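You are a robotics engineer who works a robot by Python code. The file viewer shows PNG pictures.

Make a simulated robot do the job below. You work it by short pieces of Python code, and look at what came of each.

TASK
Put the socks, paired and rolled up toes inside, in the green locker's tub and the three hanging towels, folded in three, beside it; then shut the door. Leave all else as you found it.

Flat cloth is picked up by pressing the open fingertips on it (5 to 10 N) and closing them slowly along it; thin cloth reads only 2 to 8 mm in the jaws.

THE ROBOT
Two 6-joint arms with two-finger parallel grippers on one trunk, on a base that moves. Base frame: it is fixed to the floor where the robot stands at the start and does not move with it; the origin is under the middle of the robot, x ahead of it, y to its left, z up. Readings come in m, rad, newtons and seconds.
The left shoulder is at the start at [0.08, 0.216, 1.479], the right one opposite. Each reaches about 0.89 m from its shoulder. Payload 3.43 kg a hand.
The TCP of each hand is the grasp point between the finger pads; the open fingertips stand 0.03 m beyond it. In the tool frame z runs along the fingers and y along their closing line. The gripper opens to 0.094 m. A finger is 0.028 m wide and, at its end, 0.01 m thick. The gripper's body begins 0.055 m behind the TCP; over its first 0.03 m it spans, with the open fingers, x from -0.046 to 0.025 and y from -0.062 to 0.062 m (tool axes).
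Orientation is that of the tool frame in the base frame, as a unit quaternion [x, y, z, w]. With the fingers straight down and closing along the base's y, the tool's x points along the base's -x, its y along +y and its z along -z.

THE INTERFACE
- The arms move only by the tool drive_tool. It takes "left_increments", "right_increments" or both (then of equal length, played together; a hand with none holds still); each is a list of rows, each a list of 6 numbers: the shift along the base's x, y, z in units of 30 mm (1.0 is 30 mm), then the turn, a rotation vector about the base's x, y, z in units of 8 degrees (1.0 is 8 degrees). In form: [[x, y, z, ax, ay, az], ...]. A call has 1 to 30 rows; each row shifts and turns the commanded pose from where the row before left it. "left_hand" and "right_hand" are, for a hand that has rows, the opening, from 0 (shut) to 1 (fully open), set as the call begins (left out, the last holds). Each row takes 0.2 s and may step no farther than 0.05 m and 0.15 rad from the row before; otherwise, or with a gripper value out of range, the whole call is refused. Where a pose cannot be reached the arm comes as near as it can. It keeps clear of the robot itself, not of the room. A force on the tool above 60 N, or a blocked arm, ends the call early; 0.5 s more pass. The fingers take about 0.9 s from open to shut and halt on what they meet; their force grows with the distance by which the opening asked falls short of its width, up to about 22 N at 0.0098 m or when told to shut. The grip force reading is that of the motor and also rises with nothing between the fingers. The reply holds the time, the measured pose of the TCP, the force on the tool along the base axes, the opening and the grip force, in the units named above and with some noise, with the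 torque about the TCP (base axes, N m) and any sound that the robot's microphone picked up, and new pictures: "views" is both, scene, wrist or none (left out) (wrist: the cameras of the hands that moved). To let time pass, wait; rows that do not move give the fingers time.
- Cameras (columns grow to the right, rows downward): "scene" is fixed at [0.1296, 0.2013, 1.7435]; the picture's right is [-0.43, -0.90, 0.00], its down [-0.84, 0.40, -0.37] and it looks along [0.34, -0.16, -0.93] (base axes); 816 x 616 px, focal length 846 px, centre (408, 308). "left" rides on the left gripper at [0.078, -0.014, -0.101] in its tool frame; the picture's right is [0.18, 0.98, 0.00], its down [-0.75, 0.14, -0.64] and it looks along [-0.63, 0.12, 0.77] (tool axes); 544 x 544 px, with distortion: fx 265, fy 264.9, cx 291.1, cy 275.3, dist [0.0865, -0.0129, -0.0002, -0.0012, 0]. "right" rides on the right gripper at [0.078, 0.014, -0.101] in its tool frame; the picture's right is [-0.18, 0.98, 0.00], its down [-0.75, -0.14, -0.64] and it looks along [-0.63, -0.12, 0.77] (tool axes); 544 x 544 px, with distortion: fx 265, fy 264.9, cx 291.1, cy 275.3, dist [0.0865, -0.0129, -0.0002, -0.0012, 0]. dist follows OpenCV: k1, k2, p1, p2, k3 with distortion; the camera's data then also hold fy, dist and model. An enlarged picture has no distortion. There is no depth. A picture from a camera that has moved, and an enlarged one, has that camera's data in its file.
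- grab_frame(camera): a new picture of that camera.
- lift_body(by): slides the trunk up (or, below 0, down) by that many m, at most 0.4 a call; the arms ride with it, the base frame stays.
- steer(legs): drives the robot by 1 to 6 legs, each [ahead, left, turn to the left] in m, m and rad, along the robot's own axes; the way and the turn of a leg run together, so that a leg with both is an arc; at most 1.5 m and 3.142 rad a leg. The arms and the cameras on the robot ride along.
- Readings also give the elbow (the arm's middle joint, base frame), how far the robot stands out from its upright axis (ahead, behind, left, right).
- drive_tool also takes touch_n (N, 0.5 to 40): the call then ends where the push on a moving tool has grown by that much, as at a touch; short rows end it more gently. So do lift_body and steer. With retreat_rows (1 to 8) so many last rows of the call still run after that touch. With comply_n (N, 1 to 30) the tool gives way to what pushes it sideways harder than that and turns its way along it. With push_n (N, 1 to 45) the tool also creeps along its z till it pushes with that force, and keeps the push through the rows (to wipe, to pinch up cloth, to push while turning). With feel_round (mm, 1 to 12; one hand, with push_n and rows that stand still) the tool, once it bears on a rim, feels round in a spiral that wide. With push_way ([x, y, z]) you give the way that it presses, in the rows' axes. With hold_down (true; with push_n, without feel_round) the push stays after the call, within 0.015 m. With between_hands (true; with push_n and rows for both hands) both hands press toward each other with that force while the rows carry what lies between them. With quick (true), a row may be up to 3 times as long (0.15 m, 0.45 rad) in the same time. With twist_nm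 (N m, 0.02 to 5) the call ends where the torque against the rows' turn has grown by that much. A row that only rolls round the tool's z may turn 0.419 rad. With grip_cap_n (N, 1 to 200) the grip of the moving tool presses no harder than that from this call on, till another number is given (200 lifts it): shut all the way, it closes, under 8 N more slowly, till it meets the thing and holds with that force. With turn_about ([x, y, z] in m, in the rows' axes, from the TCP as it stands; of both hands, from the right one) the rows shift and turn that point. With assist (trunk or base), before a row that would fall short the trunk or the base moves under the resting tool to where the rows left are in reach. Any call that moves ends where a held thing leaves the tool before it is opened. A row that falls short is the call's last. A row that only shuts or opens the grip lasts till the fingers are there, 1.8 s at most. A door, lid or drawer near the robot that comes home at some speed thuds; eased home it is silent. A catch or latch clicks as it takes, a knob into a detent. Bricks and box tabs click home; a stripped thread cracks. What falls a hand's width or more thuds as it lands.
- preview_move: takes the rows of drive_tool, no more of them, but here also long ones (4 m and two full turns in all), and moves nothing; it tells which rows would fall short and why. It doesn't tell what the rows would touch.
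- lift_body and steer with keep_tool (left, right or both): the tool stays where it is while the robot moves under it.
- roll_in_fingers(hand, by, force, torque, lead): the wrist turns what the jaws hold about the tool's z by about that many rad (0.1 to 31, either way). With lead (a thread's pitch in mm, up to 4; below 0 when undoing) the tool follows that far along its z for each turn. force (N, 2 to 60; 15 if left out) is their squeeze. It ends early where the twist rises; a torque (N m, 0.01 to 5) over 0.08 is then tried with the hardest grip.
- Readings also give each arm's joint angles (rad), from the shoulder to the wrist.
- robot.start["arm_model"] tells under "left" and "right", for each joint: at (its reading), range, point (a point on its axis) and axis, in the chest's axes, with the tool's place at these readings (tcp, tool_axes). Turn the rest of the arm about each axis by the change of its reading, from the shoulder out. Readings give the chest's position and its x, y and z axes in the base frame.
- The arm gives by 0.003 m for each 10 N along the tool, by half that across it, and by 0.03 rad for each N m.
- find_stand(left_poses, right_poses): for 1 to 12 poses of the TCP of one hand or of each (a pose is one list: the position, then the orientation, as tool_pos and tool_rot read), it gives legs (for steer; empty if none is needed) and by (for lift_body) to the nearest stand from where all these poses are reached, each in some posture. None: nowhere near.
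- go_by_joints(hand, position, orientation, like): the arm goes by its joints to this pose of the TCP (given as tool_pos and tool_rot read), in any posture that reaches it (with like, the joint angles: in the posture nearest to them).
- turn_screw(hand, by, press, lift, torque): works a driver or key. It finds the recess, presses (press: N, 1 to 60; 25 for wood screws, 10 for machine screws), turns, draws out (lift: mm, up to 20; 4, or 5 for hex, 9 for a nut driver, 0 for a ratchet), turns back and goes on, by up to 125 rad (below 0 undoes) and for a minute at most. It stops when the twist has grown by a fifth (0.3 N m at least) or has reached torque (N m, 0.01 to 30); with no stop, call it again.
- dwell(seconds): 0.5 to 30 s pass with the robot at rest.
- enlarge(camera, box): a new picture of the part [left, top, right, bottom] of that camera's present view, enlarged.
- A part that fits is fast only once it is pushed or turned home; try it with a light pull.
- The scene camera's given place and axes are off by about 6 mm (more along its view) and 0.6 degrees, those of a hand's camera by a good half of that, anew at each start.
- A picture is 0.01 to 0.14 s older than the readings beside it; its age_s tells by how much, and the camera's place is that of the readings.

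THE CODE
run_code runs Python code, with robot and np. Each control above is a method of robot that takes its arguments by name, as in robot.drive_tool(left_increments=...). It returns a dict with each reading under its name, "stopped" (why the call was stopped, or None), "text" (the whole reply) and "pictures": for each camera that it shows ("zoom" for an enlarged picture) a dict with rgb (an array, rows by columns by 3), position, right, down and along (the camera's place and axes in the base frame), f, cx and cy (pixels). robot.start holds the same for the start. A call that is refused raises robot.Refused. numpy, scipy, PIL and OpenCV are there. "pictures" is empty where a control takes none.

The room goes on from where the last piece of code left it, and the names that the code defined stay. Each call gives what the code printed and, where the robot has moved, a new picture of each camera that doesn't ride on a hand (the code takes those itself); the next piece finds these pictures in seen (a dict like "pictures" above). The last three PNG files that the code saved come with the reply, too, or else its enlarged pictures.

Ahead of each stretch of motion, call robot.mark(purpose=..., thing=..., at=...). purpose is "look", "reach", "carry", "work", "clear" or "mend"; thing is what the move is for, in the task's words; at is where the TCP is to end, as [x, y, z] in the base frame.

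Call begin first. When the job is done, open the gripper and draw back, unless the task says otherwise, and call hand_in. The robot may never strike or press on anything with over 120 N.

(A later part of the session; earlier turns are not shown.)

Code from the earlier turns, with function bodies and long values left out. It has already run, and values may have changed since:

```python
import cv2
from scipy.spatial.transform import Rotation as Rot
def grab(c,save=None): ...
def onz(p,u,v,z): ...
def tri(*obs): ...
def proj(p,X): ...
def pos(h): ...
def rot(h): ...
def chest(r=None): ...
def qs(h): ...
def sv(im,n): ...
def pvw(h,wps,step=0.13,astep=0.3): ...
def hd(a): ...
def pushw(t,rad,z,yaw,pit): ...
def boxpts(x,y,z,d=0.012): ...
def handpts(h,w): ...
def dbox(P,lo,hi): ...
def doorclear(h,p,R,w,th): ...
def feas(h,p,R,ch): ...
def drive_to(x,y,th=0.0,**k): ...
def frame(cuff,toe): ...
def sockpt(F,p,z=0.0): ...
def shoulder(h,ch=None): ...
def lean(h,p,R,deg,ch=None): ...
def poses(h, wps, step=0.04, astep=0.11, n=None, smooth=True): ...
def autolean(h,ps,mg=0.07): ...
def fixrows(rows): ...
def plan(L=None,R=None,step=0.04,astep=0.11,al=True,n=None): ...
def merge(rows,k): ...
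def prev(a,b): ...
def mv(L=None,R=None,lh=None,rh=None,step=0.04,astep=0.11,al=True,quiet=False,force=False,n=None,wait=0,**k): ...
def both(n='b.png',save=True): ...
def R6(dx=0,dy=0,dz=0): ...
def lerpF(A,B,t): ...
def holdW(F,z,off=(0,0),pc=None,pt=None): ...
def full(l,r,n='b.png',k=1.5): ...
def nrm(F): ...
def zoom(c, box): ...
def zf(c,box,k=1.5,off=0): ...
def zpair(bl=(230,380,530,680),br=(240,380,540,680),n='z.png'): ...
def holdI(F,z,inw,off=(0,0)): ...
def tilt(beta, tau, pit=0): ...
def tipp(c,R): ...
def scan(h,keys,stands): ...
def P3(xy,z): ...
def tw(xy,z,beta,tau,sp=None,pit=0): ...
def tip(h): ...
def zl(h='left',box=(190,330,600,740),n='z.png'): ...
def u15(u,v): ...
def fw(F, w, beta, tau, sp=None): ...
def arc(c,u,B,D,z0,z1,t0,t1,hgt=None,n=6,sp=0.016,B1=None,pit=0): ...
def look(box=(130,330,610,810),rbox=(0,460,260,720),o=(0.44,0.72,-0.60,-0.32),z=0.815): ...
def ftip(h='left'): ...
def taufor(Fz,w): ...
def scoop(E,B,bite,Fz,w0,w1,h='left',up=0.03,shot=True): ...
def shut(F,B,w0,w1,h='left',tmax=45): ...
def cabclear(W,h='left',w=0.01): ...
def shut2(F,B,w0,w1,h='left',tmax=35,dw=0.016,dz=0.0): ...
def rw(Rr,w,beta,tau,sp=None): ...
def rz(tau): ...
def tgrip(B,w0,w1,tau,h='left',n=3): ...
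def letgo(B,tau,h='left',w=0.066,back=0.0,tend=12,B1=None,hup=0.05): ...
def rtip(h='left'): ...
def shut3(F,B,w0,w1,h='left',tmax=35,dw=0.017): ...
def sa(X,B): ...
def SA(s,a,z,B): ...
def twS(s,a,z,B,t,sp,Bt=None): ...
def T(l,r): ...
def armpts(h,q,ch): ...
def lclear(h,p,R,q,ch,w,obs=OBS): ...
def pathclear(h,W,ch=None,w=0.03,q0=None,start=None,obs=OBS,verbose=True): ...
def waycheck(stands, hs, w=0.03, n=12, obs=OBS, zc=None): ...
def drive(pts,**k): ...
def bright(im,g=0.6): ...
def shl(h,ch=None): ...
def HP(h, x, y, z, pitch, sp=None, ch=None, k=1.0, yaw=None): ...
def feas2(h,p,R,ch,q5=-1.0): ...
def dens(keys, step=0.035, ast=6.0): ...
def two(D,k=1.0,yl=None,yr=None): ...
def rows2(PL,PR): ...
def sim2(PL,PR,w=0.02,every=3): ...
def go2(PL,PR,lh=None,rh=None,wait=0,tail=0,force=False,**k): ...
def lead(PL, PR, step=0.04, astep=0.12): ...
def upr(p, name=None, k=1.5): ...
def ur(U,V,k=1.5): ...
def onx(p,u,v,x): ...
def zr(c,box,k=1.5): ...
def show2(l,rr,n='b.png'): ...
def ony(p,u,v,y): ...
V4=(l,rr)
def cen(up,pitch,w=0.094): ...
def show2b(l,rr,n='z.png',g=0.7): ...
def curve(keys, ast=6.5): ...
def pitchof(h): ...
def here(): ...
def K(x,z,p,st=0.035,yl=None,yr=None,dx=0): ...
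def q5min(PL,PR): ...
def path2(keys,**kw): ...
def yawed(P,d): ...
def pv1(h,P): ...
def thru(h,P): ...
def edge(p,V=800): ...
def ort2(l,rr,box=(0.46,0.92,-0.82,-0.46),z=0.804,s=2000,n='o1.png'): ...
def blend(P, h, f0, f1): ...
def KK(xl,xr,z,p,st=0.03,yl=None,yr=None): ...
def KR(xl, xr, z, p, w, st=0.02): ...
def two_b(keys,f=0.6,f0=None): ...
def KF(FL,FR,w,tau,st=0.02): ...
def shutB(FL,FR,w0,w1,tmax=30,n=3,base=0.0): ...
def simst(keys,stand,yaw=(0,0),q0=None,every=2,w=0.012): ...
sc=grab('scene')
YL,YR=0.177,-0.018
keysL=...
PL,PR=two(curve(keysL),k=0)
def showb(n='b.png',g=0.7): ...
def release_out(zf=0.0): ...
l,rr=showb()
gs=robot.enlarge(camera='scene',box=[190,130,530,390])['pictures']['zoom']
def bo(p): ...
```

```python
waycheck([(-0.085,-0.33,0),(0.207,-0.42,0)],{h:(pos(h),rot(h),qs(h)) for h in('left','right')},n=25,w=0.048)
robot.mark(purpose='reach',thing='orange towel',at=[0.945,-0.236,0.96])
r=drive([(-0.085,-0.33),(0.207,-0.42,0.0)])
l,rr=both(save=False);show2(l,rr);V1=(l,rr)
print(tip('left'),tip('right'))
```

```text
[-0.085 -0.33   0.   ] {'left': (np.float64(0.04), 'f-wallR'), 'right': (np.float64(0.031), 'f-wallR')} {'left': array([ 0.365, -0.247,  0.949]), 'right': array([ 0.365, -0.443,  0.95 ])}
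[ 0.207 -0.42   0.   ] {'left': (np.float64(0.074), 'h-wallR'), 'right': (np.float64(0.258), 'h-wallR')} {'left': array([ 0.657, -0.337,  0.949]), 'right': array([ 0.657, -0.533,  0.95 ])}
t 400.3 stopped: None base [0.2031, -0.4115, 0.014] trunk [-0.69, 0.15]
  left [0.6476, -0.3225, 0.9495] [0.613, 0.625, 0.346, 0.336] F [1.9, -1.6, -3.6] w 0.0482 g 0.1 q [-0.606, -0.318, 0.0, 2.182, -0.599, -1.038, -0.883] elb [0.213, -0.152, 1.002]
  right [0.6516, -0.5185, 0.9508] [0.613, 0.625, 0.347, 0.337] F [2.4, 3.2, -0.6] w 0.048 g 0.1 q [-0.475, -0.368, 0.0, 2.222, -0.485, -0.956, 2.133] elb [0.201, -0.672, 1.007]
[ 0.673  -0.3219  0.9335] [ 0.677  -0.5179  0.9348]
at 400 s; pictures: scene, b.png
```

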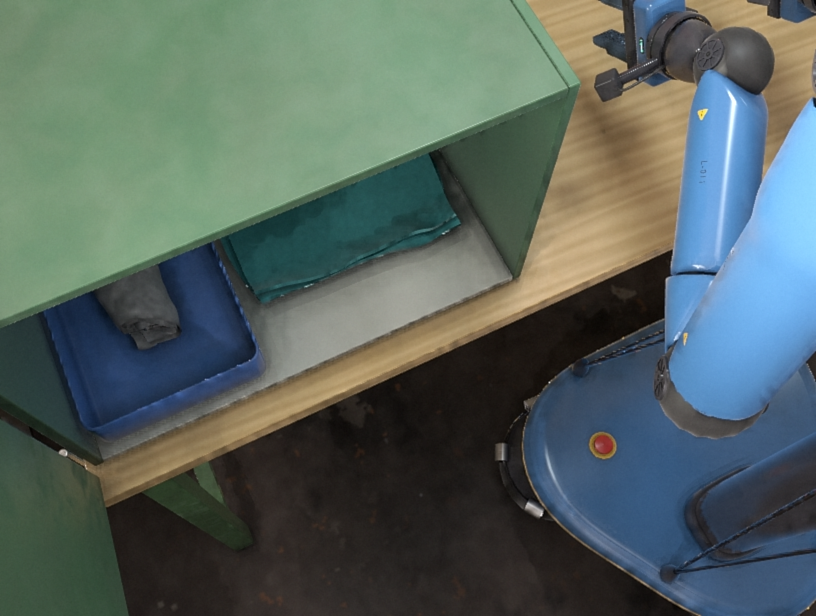

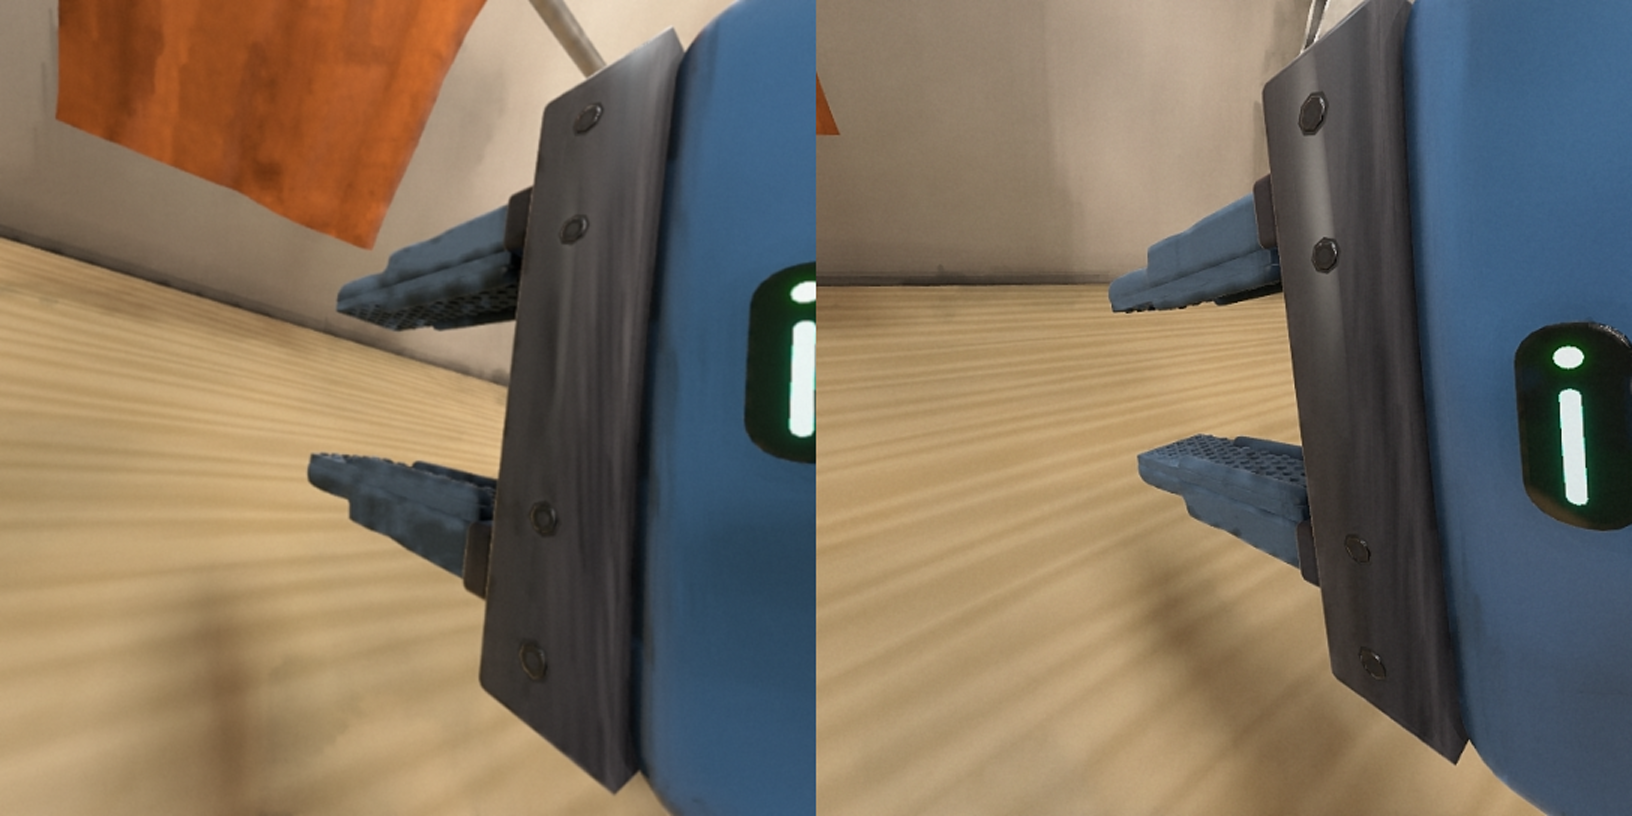

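```python
import inspect
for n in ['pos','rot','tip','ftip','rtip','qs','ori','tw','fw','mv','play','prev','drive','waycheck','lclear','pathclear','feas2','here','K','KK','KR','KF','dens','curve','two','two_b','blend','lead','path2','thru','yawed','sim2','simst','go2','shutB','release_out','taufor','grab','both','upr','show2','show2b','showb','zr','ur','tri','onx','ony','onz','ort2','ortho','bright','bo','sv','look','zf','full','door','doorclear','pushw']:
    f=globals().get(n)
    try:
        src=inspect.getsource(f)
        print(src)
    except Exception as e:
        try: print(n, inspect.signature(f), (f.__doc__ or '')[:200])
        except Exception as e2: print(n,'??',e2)
print(YL,YR)
print(here())
```

```text
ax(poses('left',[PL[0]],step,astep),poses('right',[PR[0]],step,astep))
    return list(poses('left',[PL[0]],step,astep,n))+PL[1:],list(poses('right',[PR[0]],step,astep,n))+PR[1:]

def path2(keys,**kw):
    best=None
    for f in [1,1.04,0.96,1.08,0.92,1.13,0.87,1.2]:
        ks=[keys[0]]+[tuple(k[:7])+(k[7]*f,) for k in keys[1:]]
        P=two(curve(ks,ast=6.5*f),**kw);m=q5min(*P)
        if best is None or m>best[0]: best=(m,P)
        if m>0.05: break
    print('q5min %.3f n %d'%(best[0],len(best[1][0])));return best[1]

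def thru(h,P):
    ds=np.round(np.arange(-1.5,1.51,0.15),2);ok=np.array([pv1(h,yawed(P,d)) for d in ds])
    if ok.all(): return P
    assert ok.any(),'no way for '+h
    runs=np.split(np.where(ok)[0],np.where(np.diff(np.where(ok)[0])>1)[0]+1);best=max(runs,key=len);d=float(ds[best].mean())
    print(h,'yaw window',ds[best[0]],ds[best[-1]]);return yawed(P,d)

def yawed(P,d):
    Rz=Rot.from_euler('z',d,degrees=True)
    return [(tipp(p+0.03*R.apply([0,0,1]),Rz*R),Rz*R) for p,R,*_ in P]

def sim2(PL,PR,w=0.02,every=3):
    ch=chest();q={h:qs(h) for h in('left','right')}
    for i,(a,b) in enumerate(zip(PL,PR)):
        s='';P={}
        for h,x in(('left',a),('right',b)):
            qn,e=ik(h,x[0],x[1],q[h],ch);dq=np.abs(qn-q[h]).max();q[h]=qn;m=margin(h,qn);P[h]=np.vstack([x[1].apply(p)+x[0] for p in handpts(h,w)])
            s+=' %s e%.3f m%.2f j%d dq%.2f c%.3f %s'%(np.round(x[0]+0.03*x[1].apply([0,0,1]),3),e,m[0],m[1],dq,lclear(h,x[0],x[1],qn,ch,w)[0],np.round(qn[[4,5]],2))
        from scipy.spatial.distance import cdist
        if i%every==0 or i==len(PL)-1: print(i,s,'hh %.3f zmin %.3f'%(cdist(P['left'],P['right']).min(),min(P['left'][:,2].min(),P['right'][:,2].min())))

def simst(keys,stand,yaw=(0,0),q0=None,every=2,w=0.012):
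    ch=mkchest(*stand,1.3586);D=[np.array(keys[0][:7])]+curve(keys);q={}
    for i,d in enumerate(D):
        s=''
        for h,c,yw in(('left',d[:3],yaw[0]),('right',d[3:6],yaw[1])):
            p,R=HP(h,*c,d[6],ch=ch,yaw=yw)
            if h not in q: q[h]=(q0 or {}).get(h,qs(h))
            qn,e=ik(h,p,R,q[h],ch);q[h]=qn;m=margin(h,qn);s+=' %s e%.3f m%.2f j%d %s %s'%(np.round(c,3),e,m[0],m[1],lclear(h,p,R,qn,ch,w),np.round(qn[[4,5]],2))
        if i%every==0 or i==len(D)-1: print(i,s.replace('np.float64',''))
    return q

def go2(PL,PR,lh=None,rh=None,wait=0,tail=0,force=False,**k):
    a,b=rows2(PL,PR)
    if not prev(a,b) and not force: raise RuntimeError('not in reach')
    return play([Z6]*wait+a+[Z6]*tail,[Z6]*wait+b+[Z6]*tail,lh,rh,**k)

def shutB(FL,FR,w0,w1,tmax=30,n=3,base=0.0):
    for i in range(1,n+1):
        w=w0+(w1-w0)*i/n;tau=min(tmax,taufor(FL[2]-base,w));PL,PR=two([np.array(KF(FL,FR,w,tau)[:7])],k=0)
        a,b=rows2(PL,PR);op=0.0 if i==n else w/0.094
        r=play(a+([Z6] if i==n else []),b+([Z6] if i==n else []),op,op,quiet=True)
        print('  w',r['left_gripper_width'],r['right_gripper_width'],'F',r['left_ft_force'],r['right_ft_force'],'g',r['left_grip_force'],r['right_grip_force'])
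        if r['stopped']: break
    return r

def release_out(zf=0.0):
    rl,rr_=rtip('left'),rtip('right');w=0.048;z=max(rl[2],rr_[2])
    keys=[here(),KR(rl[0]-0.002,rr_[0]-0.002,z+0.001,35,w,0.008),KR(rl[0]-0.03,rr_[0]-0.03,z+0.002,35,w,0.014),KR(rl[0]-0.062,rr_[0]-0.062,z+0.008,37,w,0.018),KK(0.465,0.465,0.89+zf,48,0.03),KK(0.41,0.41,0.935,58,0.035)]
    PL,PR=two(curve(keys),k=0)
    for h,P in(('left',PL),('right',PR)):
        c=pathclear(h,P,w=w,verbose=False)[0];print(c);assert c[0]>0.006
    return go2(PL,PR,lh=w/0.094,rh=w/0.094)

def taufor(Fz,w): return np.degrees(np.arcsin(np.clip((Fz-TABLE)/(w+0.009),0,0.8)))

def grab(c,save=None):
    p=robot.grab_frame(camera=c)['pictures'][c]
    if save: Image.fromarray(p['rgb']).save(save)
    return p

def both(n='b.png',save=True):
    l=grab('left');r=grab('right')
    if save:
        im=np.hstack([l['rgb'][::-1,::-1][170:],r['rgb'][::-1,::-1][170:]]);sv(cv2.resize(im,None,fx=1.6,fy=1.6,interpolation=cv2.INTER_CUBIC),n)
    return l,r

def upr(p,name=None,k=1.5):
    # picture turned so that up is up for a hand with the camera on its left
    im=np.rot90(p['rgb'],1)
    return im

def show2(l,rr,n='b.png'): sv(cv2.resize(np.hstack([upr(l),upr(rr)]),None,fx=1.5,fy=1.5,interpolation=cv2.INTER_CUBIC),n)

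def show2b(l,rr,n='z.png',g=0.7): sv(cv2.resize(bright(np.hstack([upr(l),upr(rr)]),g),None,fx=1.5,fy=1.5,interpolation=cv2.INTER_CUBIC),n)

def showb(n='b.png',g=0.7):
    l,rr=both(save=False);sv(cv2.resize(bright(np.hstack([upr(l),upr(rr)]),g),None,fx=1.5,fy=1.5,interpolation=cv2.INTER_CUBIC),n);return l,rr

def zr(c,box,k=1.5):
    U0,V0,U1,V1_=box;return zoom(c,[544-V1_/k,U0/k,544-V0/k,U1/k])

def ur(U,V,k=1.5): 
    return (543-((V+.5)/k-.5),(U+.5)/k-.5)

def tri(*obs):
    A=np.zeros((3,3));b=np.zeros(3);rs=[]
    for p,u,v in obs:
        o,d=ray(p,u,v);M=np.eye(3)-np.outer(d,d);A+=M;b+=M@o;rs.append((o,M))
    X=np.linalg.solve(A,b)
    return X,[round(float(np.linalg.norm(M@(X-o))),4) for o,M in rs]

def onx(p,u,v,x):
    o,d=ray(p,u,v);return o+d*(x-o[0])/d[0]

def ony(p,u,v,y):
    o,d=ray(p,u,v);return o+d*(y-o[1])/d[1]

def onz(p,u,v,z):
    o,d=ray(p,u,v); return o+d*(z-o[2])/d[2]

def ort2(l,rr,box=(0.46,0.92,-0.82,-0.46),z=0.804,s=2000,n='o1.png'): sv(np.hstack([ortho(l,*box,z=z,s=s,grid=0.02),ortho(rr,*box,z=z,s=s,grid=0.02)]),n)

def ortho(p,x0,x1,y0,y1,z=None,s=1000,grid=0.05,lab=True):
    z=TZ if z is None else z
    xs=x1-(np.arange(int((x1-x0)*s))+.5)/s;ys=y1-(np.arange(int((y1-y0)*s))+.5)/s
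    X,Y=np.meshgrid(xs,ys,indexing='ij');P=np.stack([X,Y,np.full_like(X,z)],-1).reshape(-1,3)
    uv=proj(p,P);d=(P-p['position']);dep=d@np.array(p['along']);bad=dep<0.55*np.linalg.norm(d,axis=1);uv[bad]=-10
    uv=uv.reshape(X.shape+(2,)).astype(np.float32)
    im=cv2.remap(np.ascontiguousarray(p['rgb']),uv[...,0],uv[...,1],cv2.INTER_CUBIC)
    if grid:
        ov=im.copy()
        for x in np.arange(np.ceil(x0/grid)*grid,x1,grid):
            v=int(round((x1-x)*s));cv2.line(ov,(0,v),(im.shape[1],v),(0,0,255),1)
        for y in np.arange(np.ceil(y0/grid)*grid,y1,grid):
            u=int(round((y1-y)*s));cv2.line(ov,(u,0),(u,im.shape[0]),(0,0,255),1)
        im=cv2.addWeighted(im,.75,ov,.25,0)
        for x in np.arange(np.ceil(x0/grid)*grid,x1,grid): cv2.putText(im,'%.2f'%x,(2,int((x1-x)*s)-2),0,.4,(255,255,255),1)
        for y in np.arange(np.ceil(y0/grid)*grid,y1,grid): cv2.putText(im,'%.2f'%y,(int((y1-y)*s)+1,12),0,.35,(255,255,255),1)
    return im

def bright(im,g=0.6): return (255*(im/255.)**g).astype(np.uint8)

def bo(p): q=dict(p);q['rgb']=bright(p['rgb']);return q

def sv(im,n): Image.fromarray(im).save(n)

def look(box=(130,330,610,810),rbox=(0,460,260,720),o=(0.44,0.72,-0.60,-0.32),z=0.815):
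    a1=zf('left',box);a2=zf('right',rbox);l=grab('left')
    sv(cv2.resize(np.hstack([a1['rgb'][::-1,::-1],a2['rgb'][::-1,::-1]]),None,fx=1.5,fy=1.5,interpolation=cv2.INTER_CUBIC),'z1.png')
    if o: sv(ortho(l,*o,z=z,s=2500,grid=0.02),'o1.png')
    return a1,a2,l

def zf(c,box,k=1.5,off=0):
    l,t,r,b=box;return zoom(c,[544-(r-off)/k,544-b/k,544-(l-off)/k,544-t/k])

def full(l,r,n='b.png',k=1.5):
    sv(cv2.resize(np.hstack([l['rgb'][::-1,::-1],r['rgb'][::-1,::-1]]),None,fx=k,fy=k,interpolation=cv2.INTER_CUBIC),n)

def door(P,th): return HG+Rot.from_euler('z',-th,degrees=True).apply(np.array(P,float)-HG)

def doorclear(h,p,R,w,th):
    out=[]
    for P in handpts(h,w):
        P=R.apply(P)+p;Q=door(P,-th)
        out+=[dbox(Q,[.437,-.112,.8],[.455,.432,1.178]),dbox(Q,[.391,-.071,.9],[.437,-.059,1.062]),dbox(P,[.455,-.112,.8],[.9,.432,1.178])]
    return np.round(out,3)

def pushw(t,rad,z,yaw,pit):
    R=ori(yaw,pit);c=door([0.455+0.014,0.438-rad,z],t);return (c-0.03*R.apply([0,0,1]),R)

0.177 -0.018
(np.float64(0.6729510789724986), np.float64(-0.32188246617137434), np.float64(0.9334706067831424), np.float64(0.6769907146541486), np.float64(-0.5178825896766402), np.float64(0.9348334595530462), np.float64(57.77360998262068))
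at 400 s; pictures: none, as the robot has not moved
```

```python
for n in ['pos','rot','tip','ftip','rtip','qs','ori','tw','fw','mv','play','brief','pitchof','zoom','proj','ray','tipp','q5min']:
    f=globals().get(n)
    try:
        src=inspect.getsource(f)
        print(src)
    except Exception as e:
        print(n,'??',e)
l,rr=V1
show2(l,rr)
```

```text
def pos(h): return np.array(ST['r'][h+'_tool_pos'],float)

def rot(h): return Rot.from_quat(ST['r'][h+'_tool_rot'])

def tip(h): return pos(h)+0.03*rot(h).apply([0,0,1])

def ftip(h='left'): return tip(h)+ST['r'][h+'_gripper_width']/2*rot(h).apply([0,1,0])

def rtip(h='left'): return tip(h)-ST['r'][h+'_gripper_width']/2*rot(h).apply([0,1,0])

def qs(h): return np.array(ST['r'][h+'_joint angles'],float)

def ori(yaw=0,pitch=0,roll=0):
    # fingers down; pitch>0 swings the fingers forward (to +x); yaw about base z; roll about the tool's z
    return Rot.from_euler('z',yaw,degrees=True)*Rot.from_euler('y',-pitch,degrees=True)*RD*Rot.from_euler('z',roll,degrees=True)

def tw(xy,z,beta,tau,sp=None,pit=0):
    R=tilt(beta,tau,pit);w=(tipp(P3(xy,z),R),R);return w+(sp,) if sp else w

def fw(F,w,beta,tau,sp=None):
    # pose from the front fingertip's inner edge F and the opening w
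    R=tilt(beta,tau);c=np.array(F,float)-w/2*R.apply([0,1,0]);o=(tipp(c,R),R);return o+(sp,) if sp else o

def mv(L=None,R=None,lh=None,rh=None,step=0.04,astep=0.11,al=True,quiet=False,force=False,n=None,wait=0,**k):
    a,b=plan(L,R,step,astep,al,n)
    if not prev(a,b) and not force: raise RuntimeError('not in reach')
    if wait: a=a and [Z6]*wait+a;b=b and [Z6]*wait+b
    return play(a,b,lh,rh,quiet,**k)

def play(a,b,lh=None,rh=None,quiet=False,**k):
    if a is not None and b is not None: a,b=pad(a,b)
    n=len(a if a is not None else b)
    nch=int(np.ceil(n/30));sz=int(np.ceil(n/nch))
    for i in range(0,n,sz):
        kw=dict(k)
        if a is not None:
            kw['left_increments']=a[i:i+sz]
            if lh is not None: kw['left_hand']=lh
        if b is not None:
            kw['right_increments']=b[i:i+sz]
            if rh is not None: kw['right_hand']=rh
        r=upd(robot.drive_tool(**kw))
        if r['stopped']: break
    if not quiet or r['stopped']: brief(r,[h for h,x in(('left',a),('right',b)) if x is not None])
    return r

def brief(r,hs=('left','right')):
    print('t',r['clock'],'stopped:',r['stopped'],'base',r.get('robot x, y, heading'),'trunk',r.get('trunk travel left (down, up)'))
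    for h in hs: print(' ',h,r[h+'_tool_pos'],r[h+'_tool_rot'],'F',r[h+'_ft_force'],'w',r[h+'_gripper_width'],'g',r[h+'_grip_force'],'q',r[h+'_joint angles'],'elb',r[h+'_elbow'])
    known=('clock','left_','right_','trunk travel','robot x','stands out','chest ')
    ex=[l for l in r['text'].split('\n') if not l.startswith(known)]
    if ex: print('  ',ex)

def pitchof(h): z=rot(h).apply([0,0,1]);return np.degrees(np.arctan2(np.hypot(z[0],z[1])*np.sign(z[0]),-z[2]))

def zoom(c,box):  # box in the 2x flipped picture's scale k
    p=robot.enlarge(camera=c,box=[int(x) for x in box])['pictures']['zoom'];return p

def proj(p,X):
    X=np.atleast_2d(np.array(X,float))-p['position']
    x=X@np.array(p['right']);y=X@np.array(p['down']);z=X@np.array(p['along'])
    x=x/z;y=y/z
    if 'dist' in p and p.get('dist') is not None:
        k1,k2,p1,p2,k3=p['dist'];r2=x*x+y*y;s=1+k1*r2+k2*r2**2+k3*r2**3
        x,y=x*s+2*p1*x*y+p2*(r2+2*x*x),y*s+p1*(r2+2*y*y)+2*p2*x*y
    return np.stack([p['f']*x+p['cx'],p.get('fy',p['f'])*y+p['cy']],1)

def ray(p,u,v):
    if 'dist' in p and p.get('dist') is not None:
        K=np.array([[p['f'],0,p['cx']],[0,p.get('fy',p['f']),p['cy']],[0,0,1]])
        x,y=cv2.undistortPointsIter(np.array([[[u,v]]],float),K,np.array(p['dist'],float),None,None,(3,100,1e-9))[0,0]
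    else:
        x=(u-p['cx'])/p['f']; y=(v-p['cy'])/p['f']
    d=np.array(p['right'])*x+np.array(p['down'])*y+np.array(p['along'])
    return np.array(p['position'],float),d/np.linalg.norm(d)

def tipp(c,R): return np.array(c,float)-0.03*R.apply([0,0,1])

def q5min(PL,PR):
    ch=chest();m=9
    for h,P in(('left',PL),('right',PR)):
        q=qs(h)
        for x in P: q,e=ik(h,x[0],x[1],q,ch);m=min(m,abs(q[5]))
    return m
at 400 s; pictures: b.png
```

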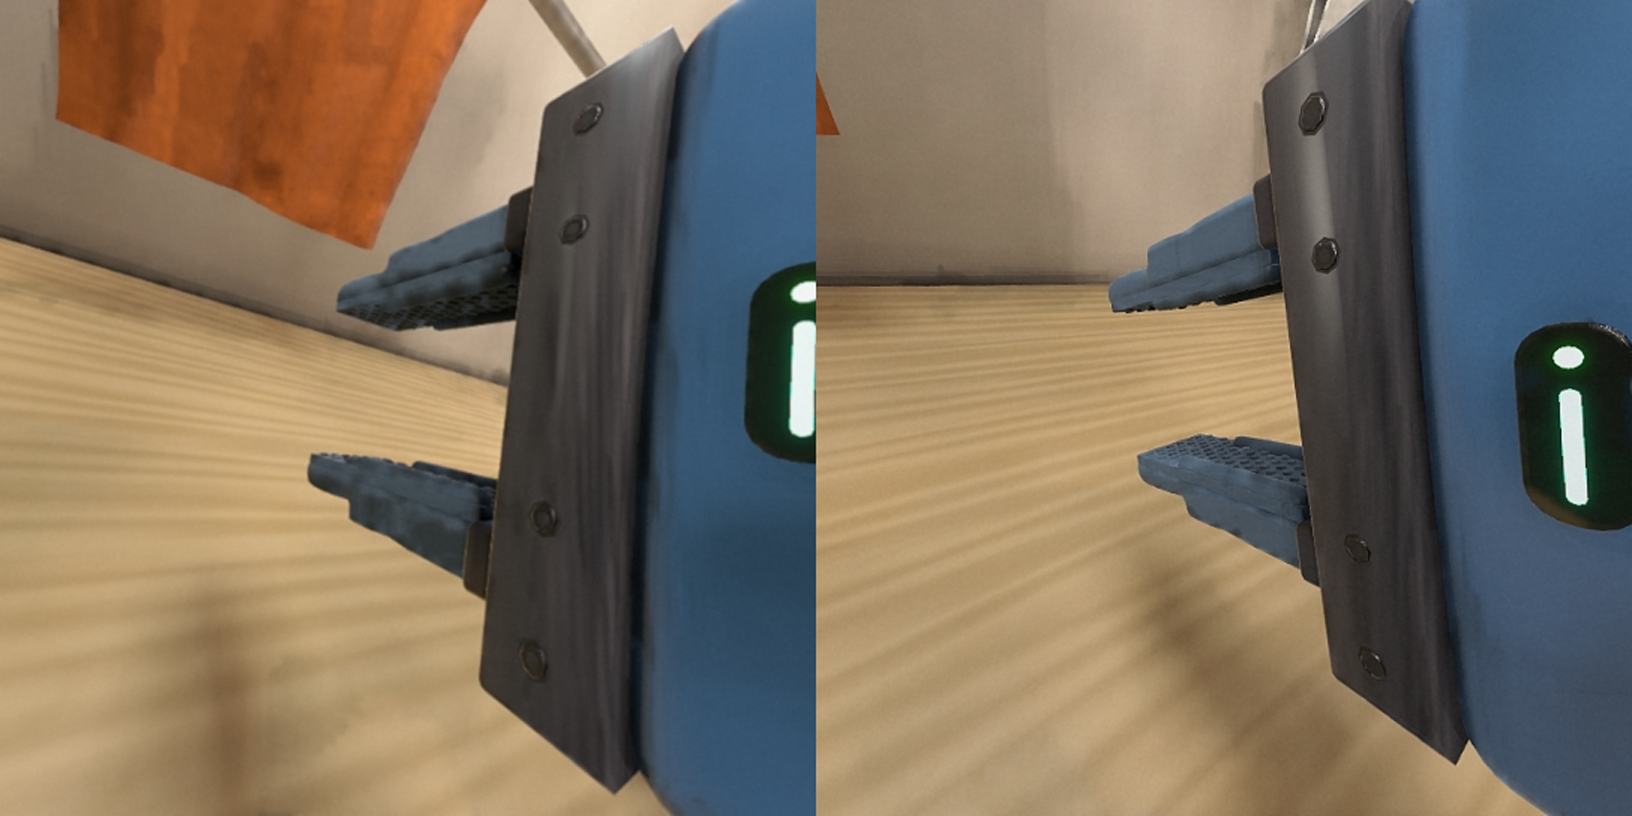

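```python
l,rr=V1
for x in (0.945,0.955,0.965):
    print(x,np.round(onx(l,*ur(57,118),x),4),np.round(onx(l,*ur(373,249),x),4),np.round(onx(rr,*ur(24,134),x),4))
print(tri((l,*ur(373,249)),(rr,*ur(24,134))))
s=grab('scene','s.png')
print(chest(),shl('left'),shl('right'))
print(qs('left'),qs('right'))
```

```text
0.945 [ 0.945  -0.2086  0.9393] [ 0.945  -0.4466  0.9535] [ 0.945  -0.446   0.9549]
0.955 [ 0.955  -0.2076  0.938 ] [ 0.955  -0.4517  0.9525] [ 0.955  -0.4462  0.9533]
0.965 [ 0.965  -0.2066  0.9367] [ 0.965  -0.4568  0.9516] [ 0.965  -0.4463  0.9516]
(array([ 0.9443, -0.4461,  0.9543]), [0.0007, 0.0007])
(array([ 0.2009, -0.412 ,  1.3582]), array([[ 0.9998, -0.0175, -0.0009],
       [ 0.0175,  0.9998,  0.0003],
       [ 0.0009, -0.0003,  1.    ]])) [ 0.2768 -0.1951  1.4603] [ 0.2844 -0.6262  1.4604]
[-0.606 -0.318  0.     2.182 -0.599 -1.038 -0.883] [-0.475 -0.368  0.     2.222 -0.485 -0.956  2.133]
at 400 s; pictures: s.png
```

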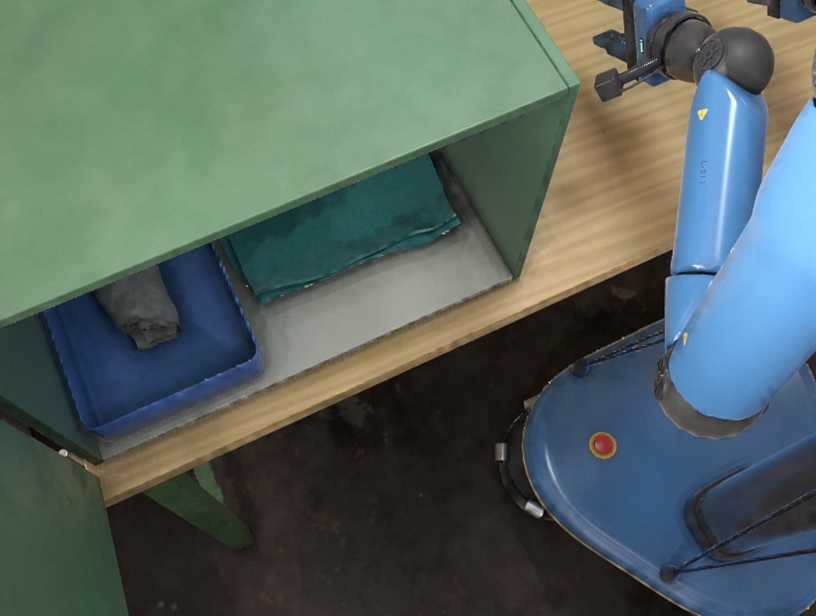

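```python
YL,YR=-0.232,-0.430
keys=[here(),K(0.745,0.93,68,0.035,-0.285,-0.482),K(0.85,0.945,102,0.03,-0.252,-0.448),K(0.905,0.962,110,0.025,-0.240,-0.433)]
D=curve(keys)
PL,PR=two(D)
# begin from the present yaw, come into the arm's plane early
n=len(D)
def fade(P,h,m):
    s=shl(h);out=[]
    for i,x in enumerate(P):
        p,R=x[0],x[1];c=p+0.03*R.apply([0,0,1]);az=np.degrees(np.arctan2(c[1]-s[1],c[0]-s[0]));f=max(0,1-(i+1)/m)
        R2=Rot.from_euler('z',-az*f,degrees=True)*R;out.append((tipp(c,R2),R2))
    return out
PL=fade(PL,'left',3);PR=fade(PR,'right',3)
sim2(PL,PR,0.094,1)
```

```text
0  [ 0.706 -0.304  0.931] e0.000 m0.44 j3 dq0.26 c0.070 [-0.38 -0.79] [ 0.708 -0.5    0.932] e0.000 m0.44 j3 dq0.14 c0.289 [-0.44 -0.81] hh 0.044 zmin 0.881
1  [ 0.736 -0.289  0.93 ] e0.000 m0.52 j3 dq0.21 c0.047 [-0.2  -0.62] [ 0.737 -0.486  0.93 ] e0.000 m0.54 j3 dq0.18 c0.287 [-0.29 -0.63] hh 0.063 zmin 0.878
2  [ 0.761 -0.279  0.93 ] e0.000 m0.62 j3 dq0.21 c0.031 [-0.   -0.45] [ 0.76  -0.476  0.93 ] e0.000 m0.63 j3 dq0.31 c0.293 [-0.   -0.46] hh 0.084 zmin 0.876
3  [ 0.782 -0.272  0.932] e0.000 m0.72 j3 dq0.19 c0.027 [-0.   -0.26] [ 0.781 -0.469  0.932] e0.000 m0.75 j3 dq0.19 c0.288 [-0.   -0.27] hh 0.086 zmin 0.872
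4  [ 0.8   -0.266  0.935] e0.000 m0.85 j3 dq0.21 c0.024 [-0.   -0.05] [ 0.8   -0.463  0.935] e0.000 m0.88 j3 dq0.21 c0.284 [-0.01 -0.06] hh 0.087 zmin 0.870
5  [ 0.819 -0.26   0.938] e0.000 m0.99 j3 dq0.20 c0.021 [0.   0.15] [ 0.818 -0.457  0.938] e0.000 m1.03 j3 dq0.21 c0.279 [-0.    0.15] hh 0.085 zmin 0.867
6  [ 0.838 -0.255  0.942] e0.000 m1.12 j1 dq0.18 c0.018 [0.   0.33] [ 0.838 -0.452  0.942] e0.000 m1.16 j1 dq0.18 c0.273 [0.   0.33] hh 0.082 zmin 0.849
7  [ 0.859 -0.25   0.947] e0.000 m1.20 j1 dq0.14 c0.015 [0.   0.46] [ 0.859 -0.445  0.947] e0.000 m1.20 j3 dq0.15 c0.265 [0.   0.47] hh 0.079 zmin 0.832
8  [ 0.881 -0.245  0.954] e0.000 m1.13 j3 dq0.13 c0.012 [0.   0.57] [ 0.881 -0.439  0.954] e0.000 m1.05 j3 dq0.15 c0.258 [0.   0.59] hh 0.075 zmin 0.823
9  [ 0.905 -0.24   0.962] e0.000 m1.00 j3 dq0.13 c0.009 [0.   0.66] [ 0.905 -0.433  0.962] e0.000 m0.89 j3 dq0.16 c0.251 [0.   0.69] hh 0.071 zmin 0.819
at 400 s; pictures: none, as the robot has not moved
```

```python
def addyaw(P,ds):
    out=[]
    for (p,R,*_),d in zip(P,ds):
        Rz=Rot.from_euler('z',float(d),degrees=True);c=p+0.03*R.apply([0,0,1]);out.append((tipp(c,Rz*R),Rz*R))
    return out
keys=[here(),K(0.745,0.93,68,0.035,-0.295,-0.485),K(0.85,0.947,102,0.03,-0.262,-0.450),K(0.905,0.968,110,0.025,-0.238,-0.433)]
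D=curve(keys);PL,PR=two(D)
PL=fade(PL,'left',3);PR=fade(PR,'right',3)
print(len(PL))
PL=addyaw(PL,[0,0,0,0,0,0,0.5,3,6.5,10][-len(PL):] if len(PL)<=10 else [0]*(len(PL)-4)+[0.5,3,6.5,10])
sim2(PL,PR,0.094,1)
PL=thru('left',PL);PR=thru('right',PR)
```

```text
10
0  [ 0.708 -0.308  0.931] e0.000 m0.45 j3 dq0.25 c0.074 [-0.4  -0.79] [ 0.71  -0.501  0.932] e0.000 m0.45 j3 dq0.15 c0.290 [-0.44 -0.81] hh 0.040 zmin 0.881
1  [ 0.74  -0.297  0.93 ] e0.000 m0.54 j3 dq0.21 c0.053 [-0.22 -0.6 ] [ 0.74  -0.487  0.93 ] e0.000 m0.55 j3 dq0.19 c0.289 [-0.29 -0.62] hh 0.058 zmin 0.878
2  [ 0.764 -0.289  0.931] e0.000 m0.63 j3 dq0.23 c0.038 [-0.   -0.43] [ 0.764 -0.478  0.931] e0.000 m0.65 j3 dq0.31 c0.294 [-0.   -0.43] hh 0.078 zmin 0.875
3  [ 0.785 -0.282  0.933] e0.000 m0.75 j3 dq0.20 c0.035 [-0.   -0.23] [ 0.784 -0.471  0.933] e0.000 m0.77 j3 dq0.20 c0.289 [-0.   -0.23] hh 0.079 zmin 0.872
4  [ 0.804 -0.277  0.936] e0.000 m0.87 j3 dq0.21 c0.032 [ 0.   -0.02] [ 0.803 -0.464  0.936] e0.000 m0.90 j3 dq0.21 c0.285 [-0.01 -0.02] hh 0.079 zmin 0.871
5  [ 0.822 -0.272  0.94 ] e0.000 m1.01 j3 dq0.20 c0.029 [0.   0.18] [ 0.822 -0.459  0.94 ] e0.000 m1.05 j3 dq0.20 c0.280 [0.   0.18] hh 0.078 zmin 0.867
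6  [ 0.841 -0.265  0.945] e0.000 m1.13 j1 dq0.17 c0.027 [0.04 0.35] [ 0.841 -0.453  0.945] e0.000 m1.17 j1 dq0.17 c0.273 [0.   0.35] hh 0.074 zmin 0.847
7  [ 0.862 -0.257  0.95 ] e0.000 m1.21 j1 dq0.14 c0.029 [0.18 0.48] [ 0.862 -0.446  0.95 ] e0.000 m1.19 j3 dq0.14 c0.266 [0.   0.48] hh 0.066 zmin 0.833
8  [ 0.883 -0.248  0.958] e0.000 m1.12 j6 dq0.13 c0.031 [0.31 0.59] [ 0.883 -0.44   0.958] e0.000 m1.06 j3 dq0.13 c0.258 [0.   0.58] hh 0.057 zmin 0.827
9  [ 0.905 -0.238  0.968] e0.000 m1.01 j3 dq0.12 c0.029 [0.4  0.69] [ 0.905 -0.433  0.968] e0.000 m0.93 j3 dq0.13 c0.251 [0.   0.67] hh 0.048 zmin 0.825
left yaw window -0.3 0.3
right yaw window -0.45 0.45
at 400 s; pictures: scene
```

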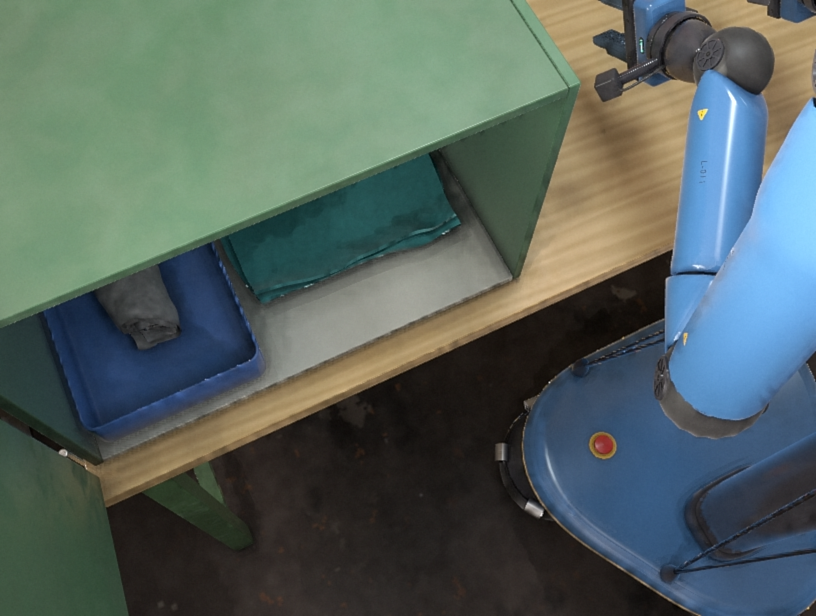

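```python
robot.mark(purpose='reach',thing='orange towel',at=[0.945,-0.232,0.965])
r=go2(PL,PR,lh=1.0,rh=1.0)
V3=both(save=False);show2(*V3)
```

```text
t 403.2 stopped: None base [0.2032, -0.4115, 0.014] trunk [-0.69, 0.15]
  left [0.8785, -0.2411, 0.9572] [0.385, 0.426, 0.608, 0.548] F [2.5, -1.8, -4.2] w 0.0937 g 0.1 q [-0.178, 0.232, 0.0, 1.049, 0.396, 0.689, -1.974] elb [0.396, -0.214, 1.014]
  right [0.8805, -0.4417, 0.9565] [0.34, 0.465, 0.658, 0.485] F [2.0, 3.3, 0.5] w 0.094 g 0.1 q [-0.283, 0.288, 0.0, 0.967, -0.003, 0.66, 1.571] elb [0.418, -0.586, 1.021]
   ["left joints allow a turn about the tool's z of: [1.047, -4.887]", "right joints allow a turn about the tool's z of: [1.396, -4.538]"]
at 403 s; pictures: scene, b.png
```

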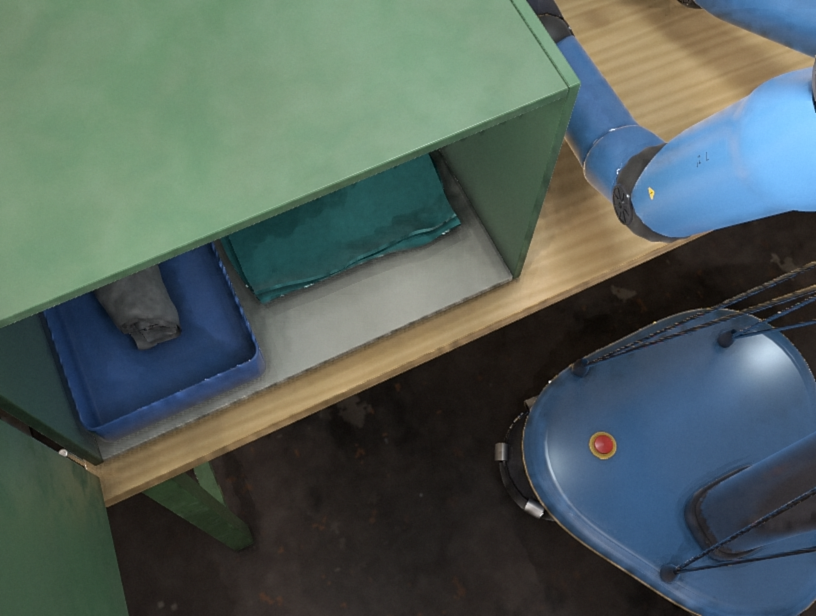

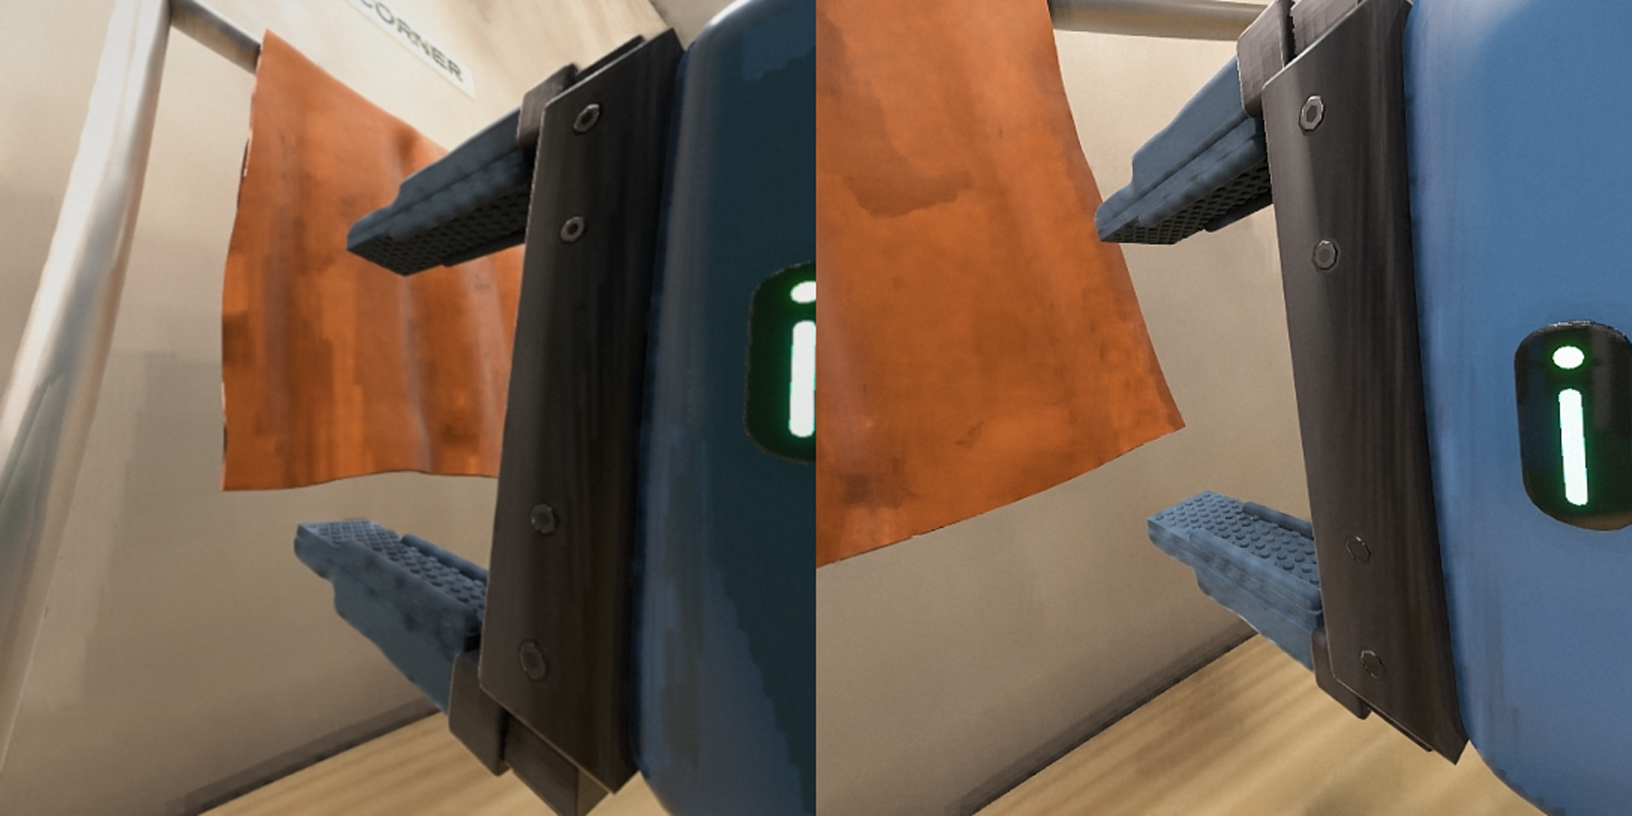

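```python
CL=tri((V1[0],*ur(57,118)),(V3[0],*ur(223,490)));CR=tri((V1[1],*ur(24,134)),(V3[1],*ur(1185-816,426)))
print(CL,CR)
print(tri((V1[0],*ur(373,249)),(V3[1],*ur(1185-816,426))))
for x in (0.945,0.955,0.965,0.975): print(x,np.round(onx(V3[0],*ur(223,490),x),4),np.round(onx(V3[0],*ur(300,486),x),4),np.round(onx(V3[1],*ur(369,426),x),4),np.round(onx(V3[1],*ur(280,466),x),4))
print(tip('left'),tip('right'),rtip('left'),rtip('right'))
```

```text
(array([ 0.9609, -0.2081,  0.9361]), [0.0016, 0.0016]) (array([ 0.9686, -0.4466,  0.9508]), [0.0004, 0.0004])
(array([ 0.9404, -0.442 ,  0.9511]), [0.0035, 0.0035])
0.945 [ 0.945  -0.2061  0.9327] [ 0.945  -0.2345  0.9336] [ 0.945  -0.4411  0.9486] [ 0.945  -0.3994  0.9449]
0.955 [ 0.955  -0.208   0.9341] [ 0.955  -0.2382  0.9351] [ 0.955  -0.4435  0.9494] [ 0.955  -0.3996  0.9455]
0.965 [ 0.965  -0.21    0.9356] [ 0.965  -0.2419  0.9366] [ 0.965  -0.446   0.9502] [ 0.965  -0.3999  0.9461]
0.975 [ 0.975  -0.2119  0.937 ] [ 0.975  -0.2456  0.9381] [ 0.975  -0.4485  0.951 ] [ 0.975  -0.4001  0.9467]
[ 0.9066 -0.2382  0.9674] [ 0.9075 -0.4332  0.9666] [ 0.9224 -0.2365  0.9234] [ 0.9226 -0.4287  0.9223]
at 403 s; pictures: none, as the robot has not moved
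```

```python
YL,YR=-0.228,-0.429
keys=[here(),(0.945,-0.231,0.969,0.947,-0.430,0.976,113,0.022),(0.977,YL,0.972,0.980,YR,0.984,114,0.016)]
D=curve(keys);PL,PR=two(D);PL=addyaw(PL,np.linspace(9.7,9,len(PL)))
sim2(PL,PR,0.094,1)
r=go2(PL,PR)
V4=both(save=False);show2(*V4)
```

```text
0  [ 0.929 -0.234  0.968] e0.000 m0.84 j3 dq0.17 c0.025 [0.34 0.78] [ 0.93  -0.431  0.972] e0.000 m0.75 j3 dq0.18 c0.248 [-0.    0.77] hh 0.049 zmin 0.817
1  [ 0.947 -0.231  0.969] e0.000 m0.67 j3 dq0.17 c0.022 [0.29 0.87] [ 0.949 -0.43   0.977] e0.000 m0.58 j3 dq0.18 c0.245 [-0.    0.86] hh 0.049 zmin 0.813
2  [ 0.963 -0.229  0.97 ] e0.000 m0.48 j3 dq0.19 c0.020 [0.26 0.96] [ 0.966 -0.429  0.981] e0.000 m0.34 j3 dq0.24 c0.244 [-0.    0.98] hh 0.050 zmin 0.812
3  [ 0.977 -0.228  0.972] e0.001 m0.18 j3 dq0.30 c0.021 [0.23 1.1 ] [ 0.98  -0.429  0.984] e0.007 m0.35 j3 dq0.02 c0.243 [-0.    0.96] hh 0.050 zmin 0.812
PREVIEW 4 right hand would fall short: row 4 (row 4: the arm is stretched; short by 0.012 m and 0.0 rad; the last pose is in reach with the trunk moved by -0.1 m; with assist the robot looks for a place from which the rows are in reach)
Traceback (most recent call last):
  File "code170", line 5, in <module>
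    r=go2(PL,PR)
  File "code126", line 27, in go2
    if not prev(a,b) and not force: raise RuntimeError('not in reach')
                                    ^^^^^^^^^^^^^^^^^^^^^^^^^^^^^^^^^^
RuntimeError: not in reach
at 403 s; pictures: scene
```

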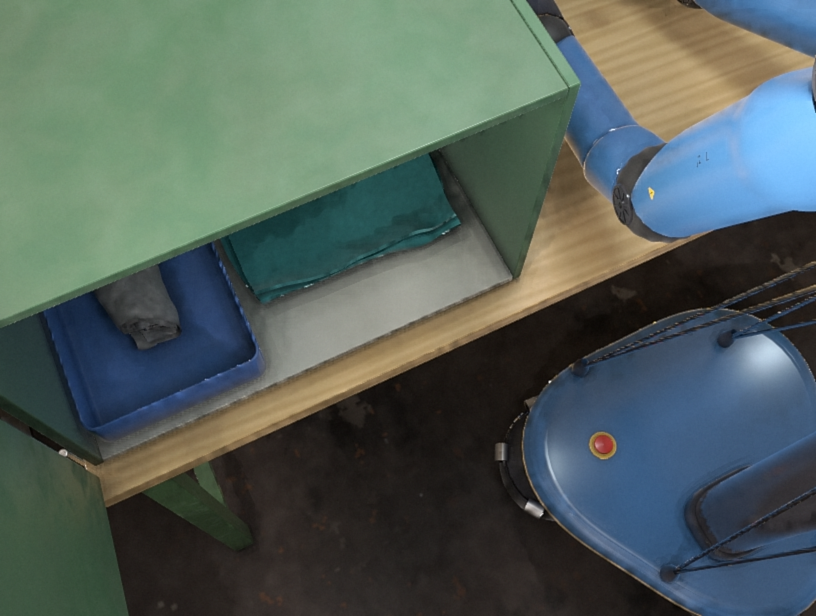

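```python
keys=[here(),(0.945,-0.231,0.969,0.947,-0.430,0.976,110,0.022),(0.977,YL,0.973,0.979,YR,0.985,110,0.016)]
D=curve(keys);PL,PR=two(D);PL=addyaw(PL,np.linspace(9.7,9,len(PL)))
sim2(PL,PR,0.094,1)
r=go2(PL,PR)
V4=both(save=False);show2(*V4)
```

```text
0  [ 0.928 -0.234  0.968] e0.000 m0.91 j3 dq0.11 c0.026 [0.37 0.72] [ 0.93  -0.431  0.972] e0.000 m0.83 j3 dq0.11 c0.248 [-0.    0.69] hh 0.049 zmin 0.826
1  [ 0.947 -0.231  0.969] e0.000 m0.80 j3 dq0.11 c0.023 [0.34 0.75] [ 0.949 -0.43   0.977] e0.000 m0.73 j3 dq0.10 c0.246 [-0.    0.72] hh 0.050 zmin 0.826
2  [ 0.963 -0.229  0.971] e0.000 m0.69 j3 dq0.11 c0.021 [0.32 0.78] [ 0.965 -0.429  0.981] e0.000 m0.62 j3 dq0.10 c0.245 [-0.    0.75] hh 0.050 zmin 0.828
3  [ 0.977 -0.228  0.973] e0.000 m0.59 j3 dq0.10 c0.021 [0.3  0.82] [ 0.979 -0.429  0.985] e0.000 m0.52 j3 dq0.10 c0.244 [-0.    0.79] hh 0.050 zmin 0.830
t 404.6 stopped: None base [0.2032, -0.4115, 0.014] trunk [-0.69, 0.15]
  left [0.9484, -0.231, 0.9634] [0.382, 0.428, 0.611, 0.546] F [2.1, -1.7, -4.2] w 0.0937 g 0.0 q [-0.136, 0.508, 0.0, 0.632, 0.302, 0.812, -1.862] elb [0.486, -0.22, 1.06]
  right [0.9515, -0.4366, 0.9747] [0.344, 0.456, 0.656, 0.493] F [2.2, 3.3, 0.6] w 0.094 g 0.1 q [-0.26, 0.585, 0.0, 0.532, -0.003, 0.81, 1.576] elb [0.508, -0.563, 1.077]
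   ["left joints allow a turn about the tool's z of: [1.047, -4.887]", "right joints allow a turn about the tool's z of: [1.396, -4.538]"]
at 405 s; pictures: scene, b.png
```

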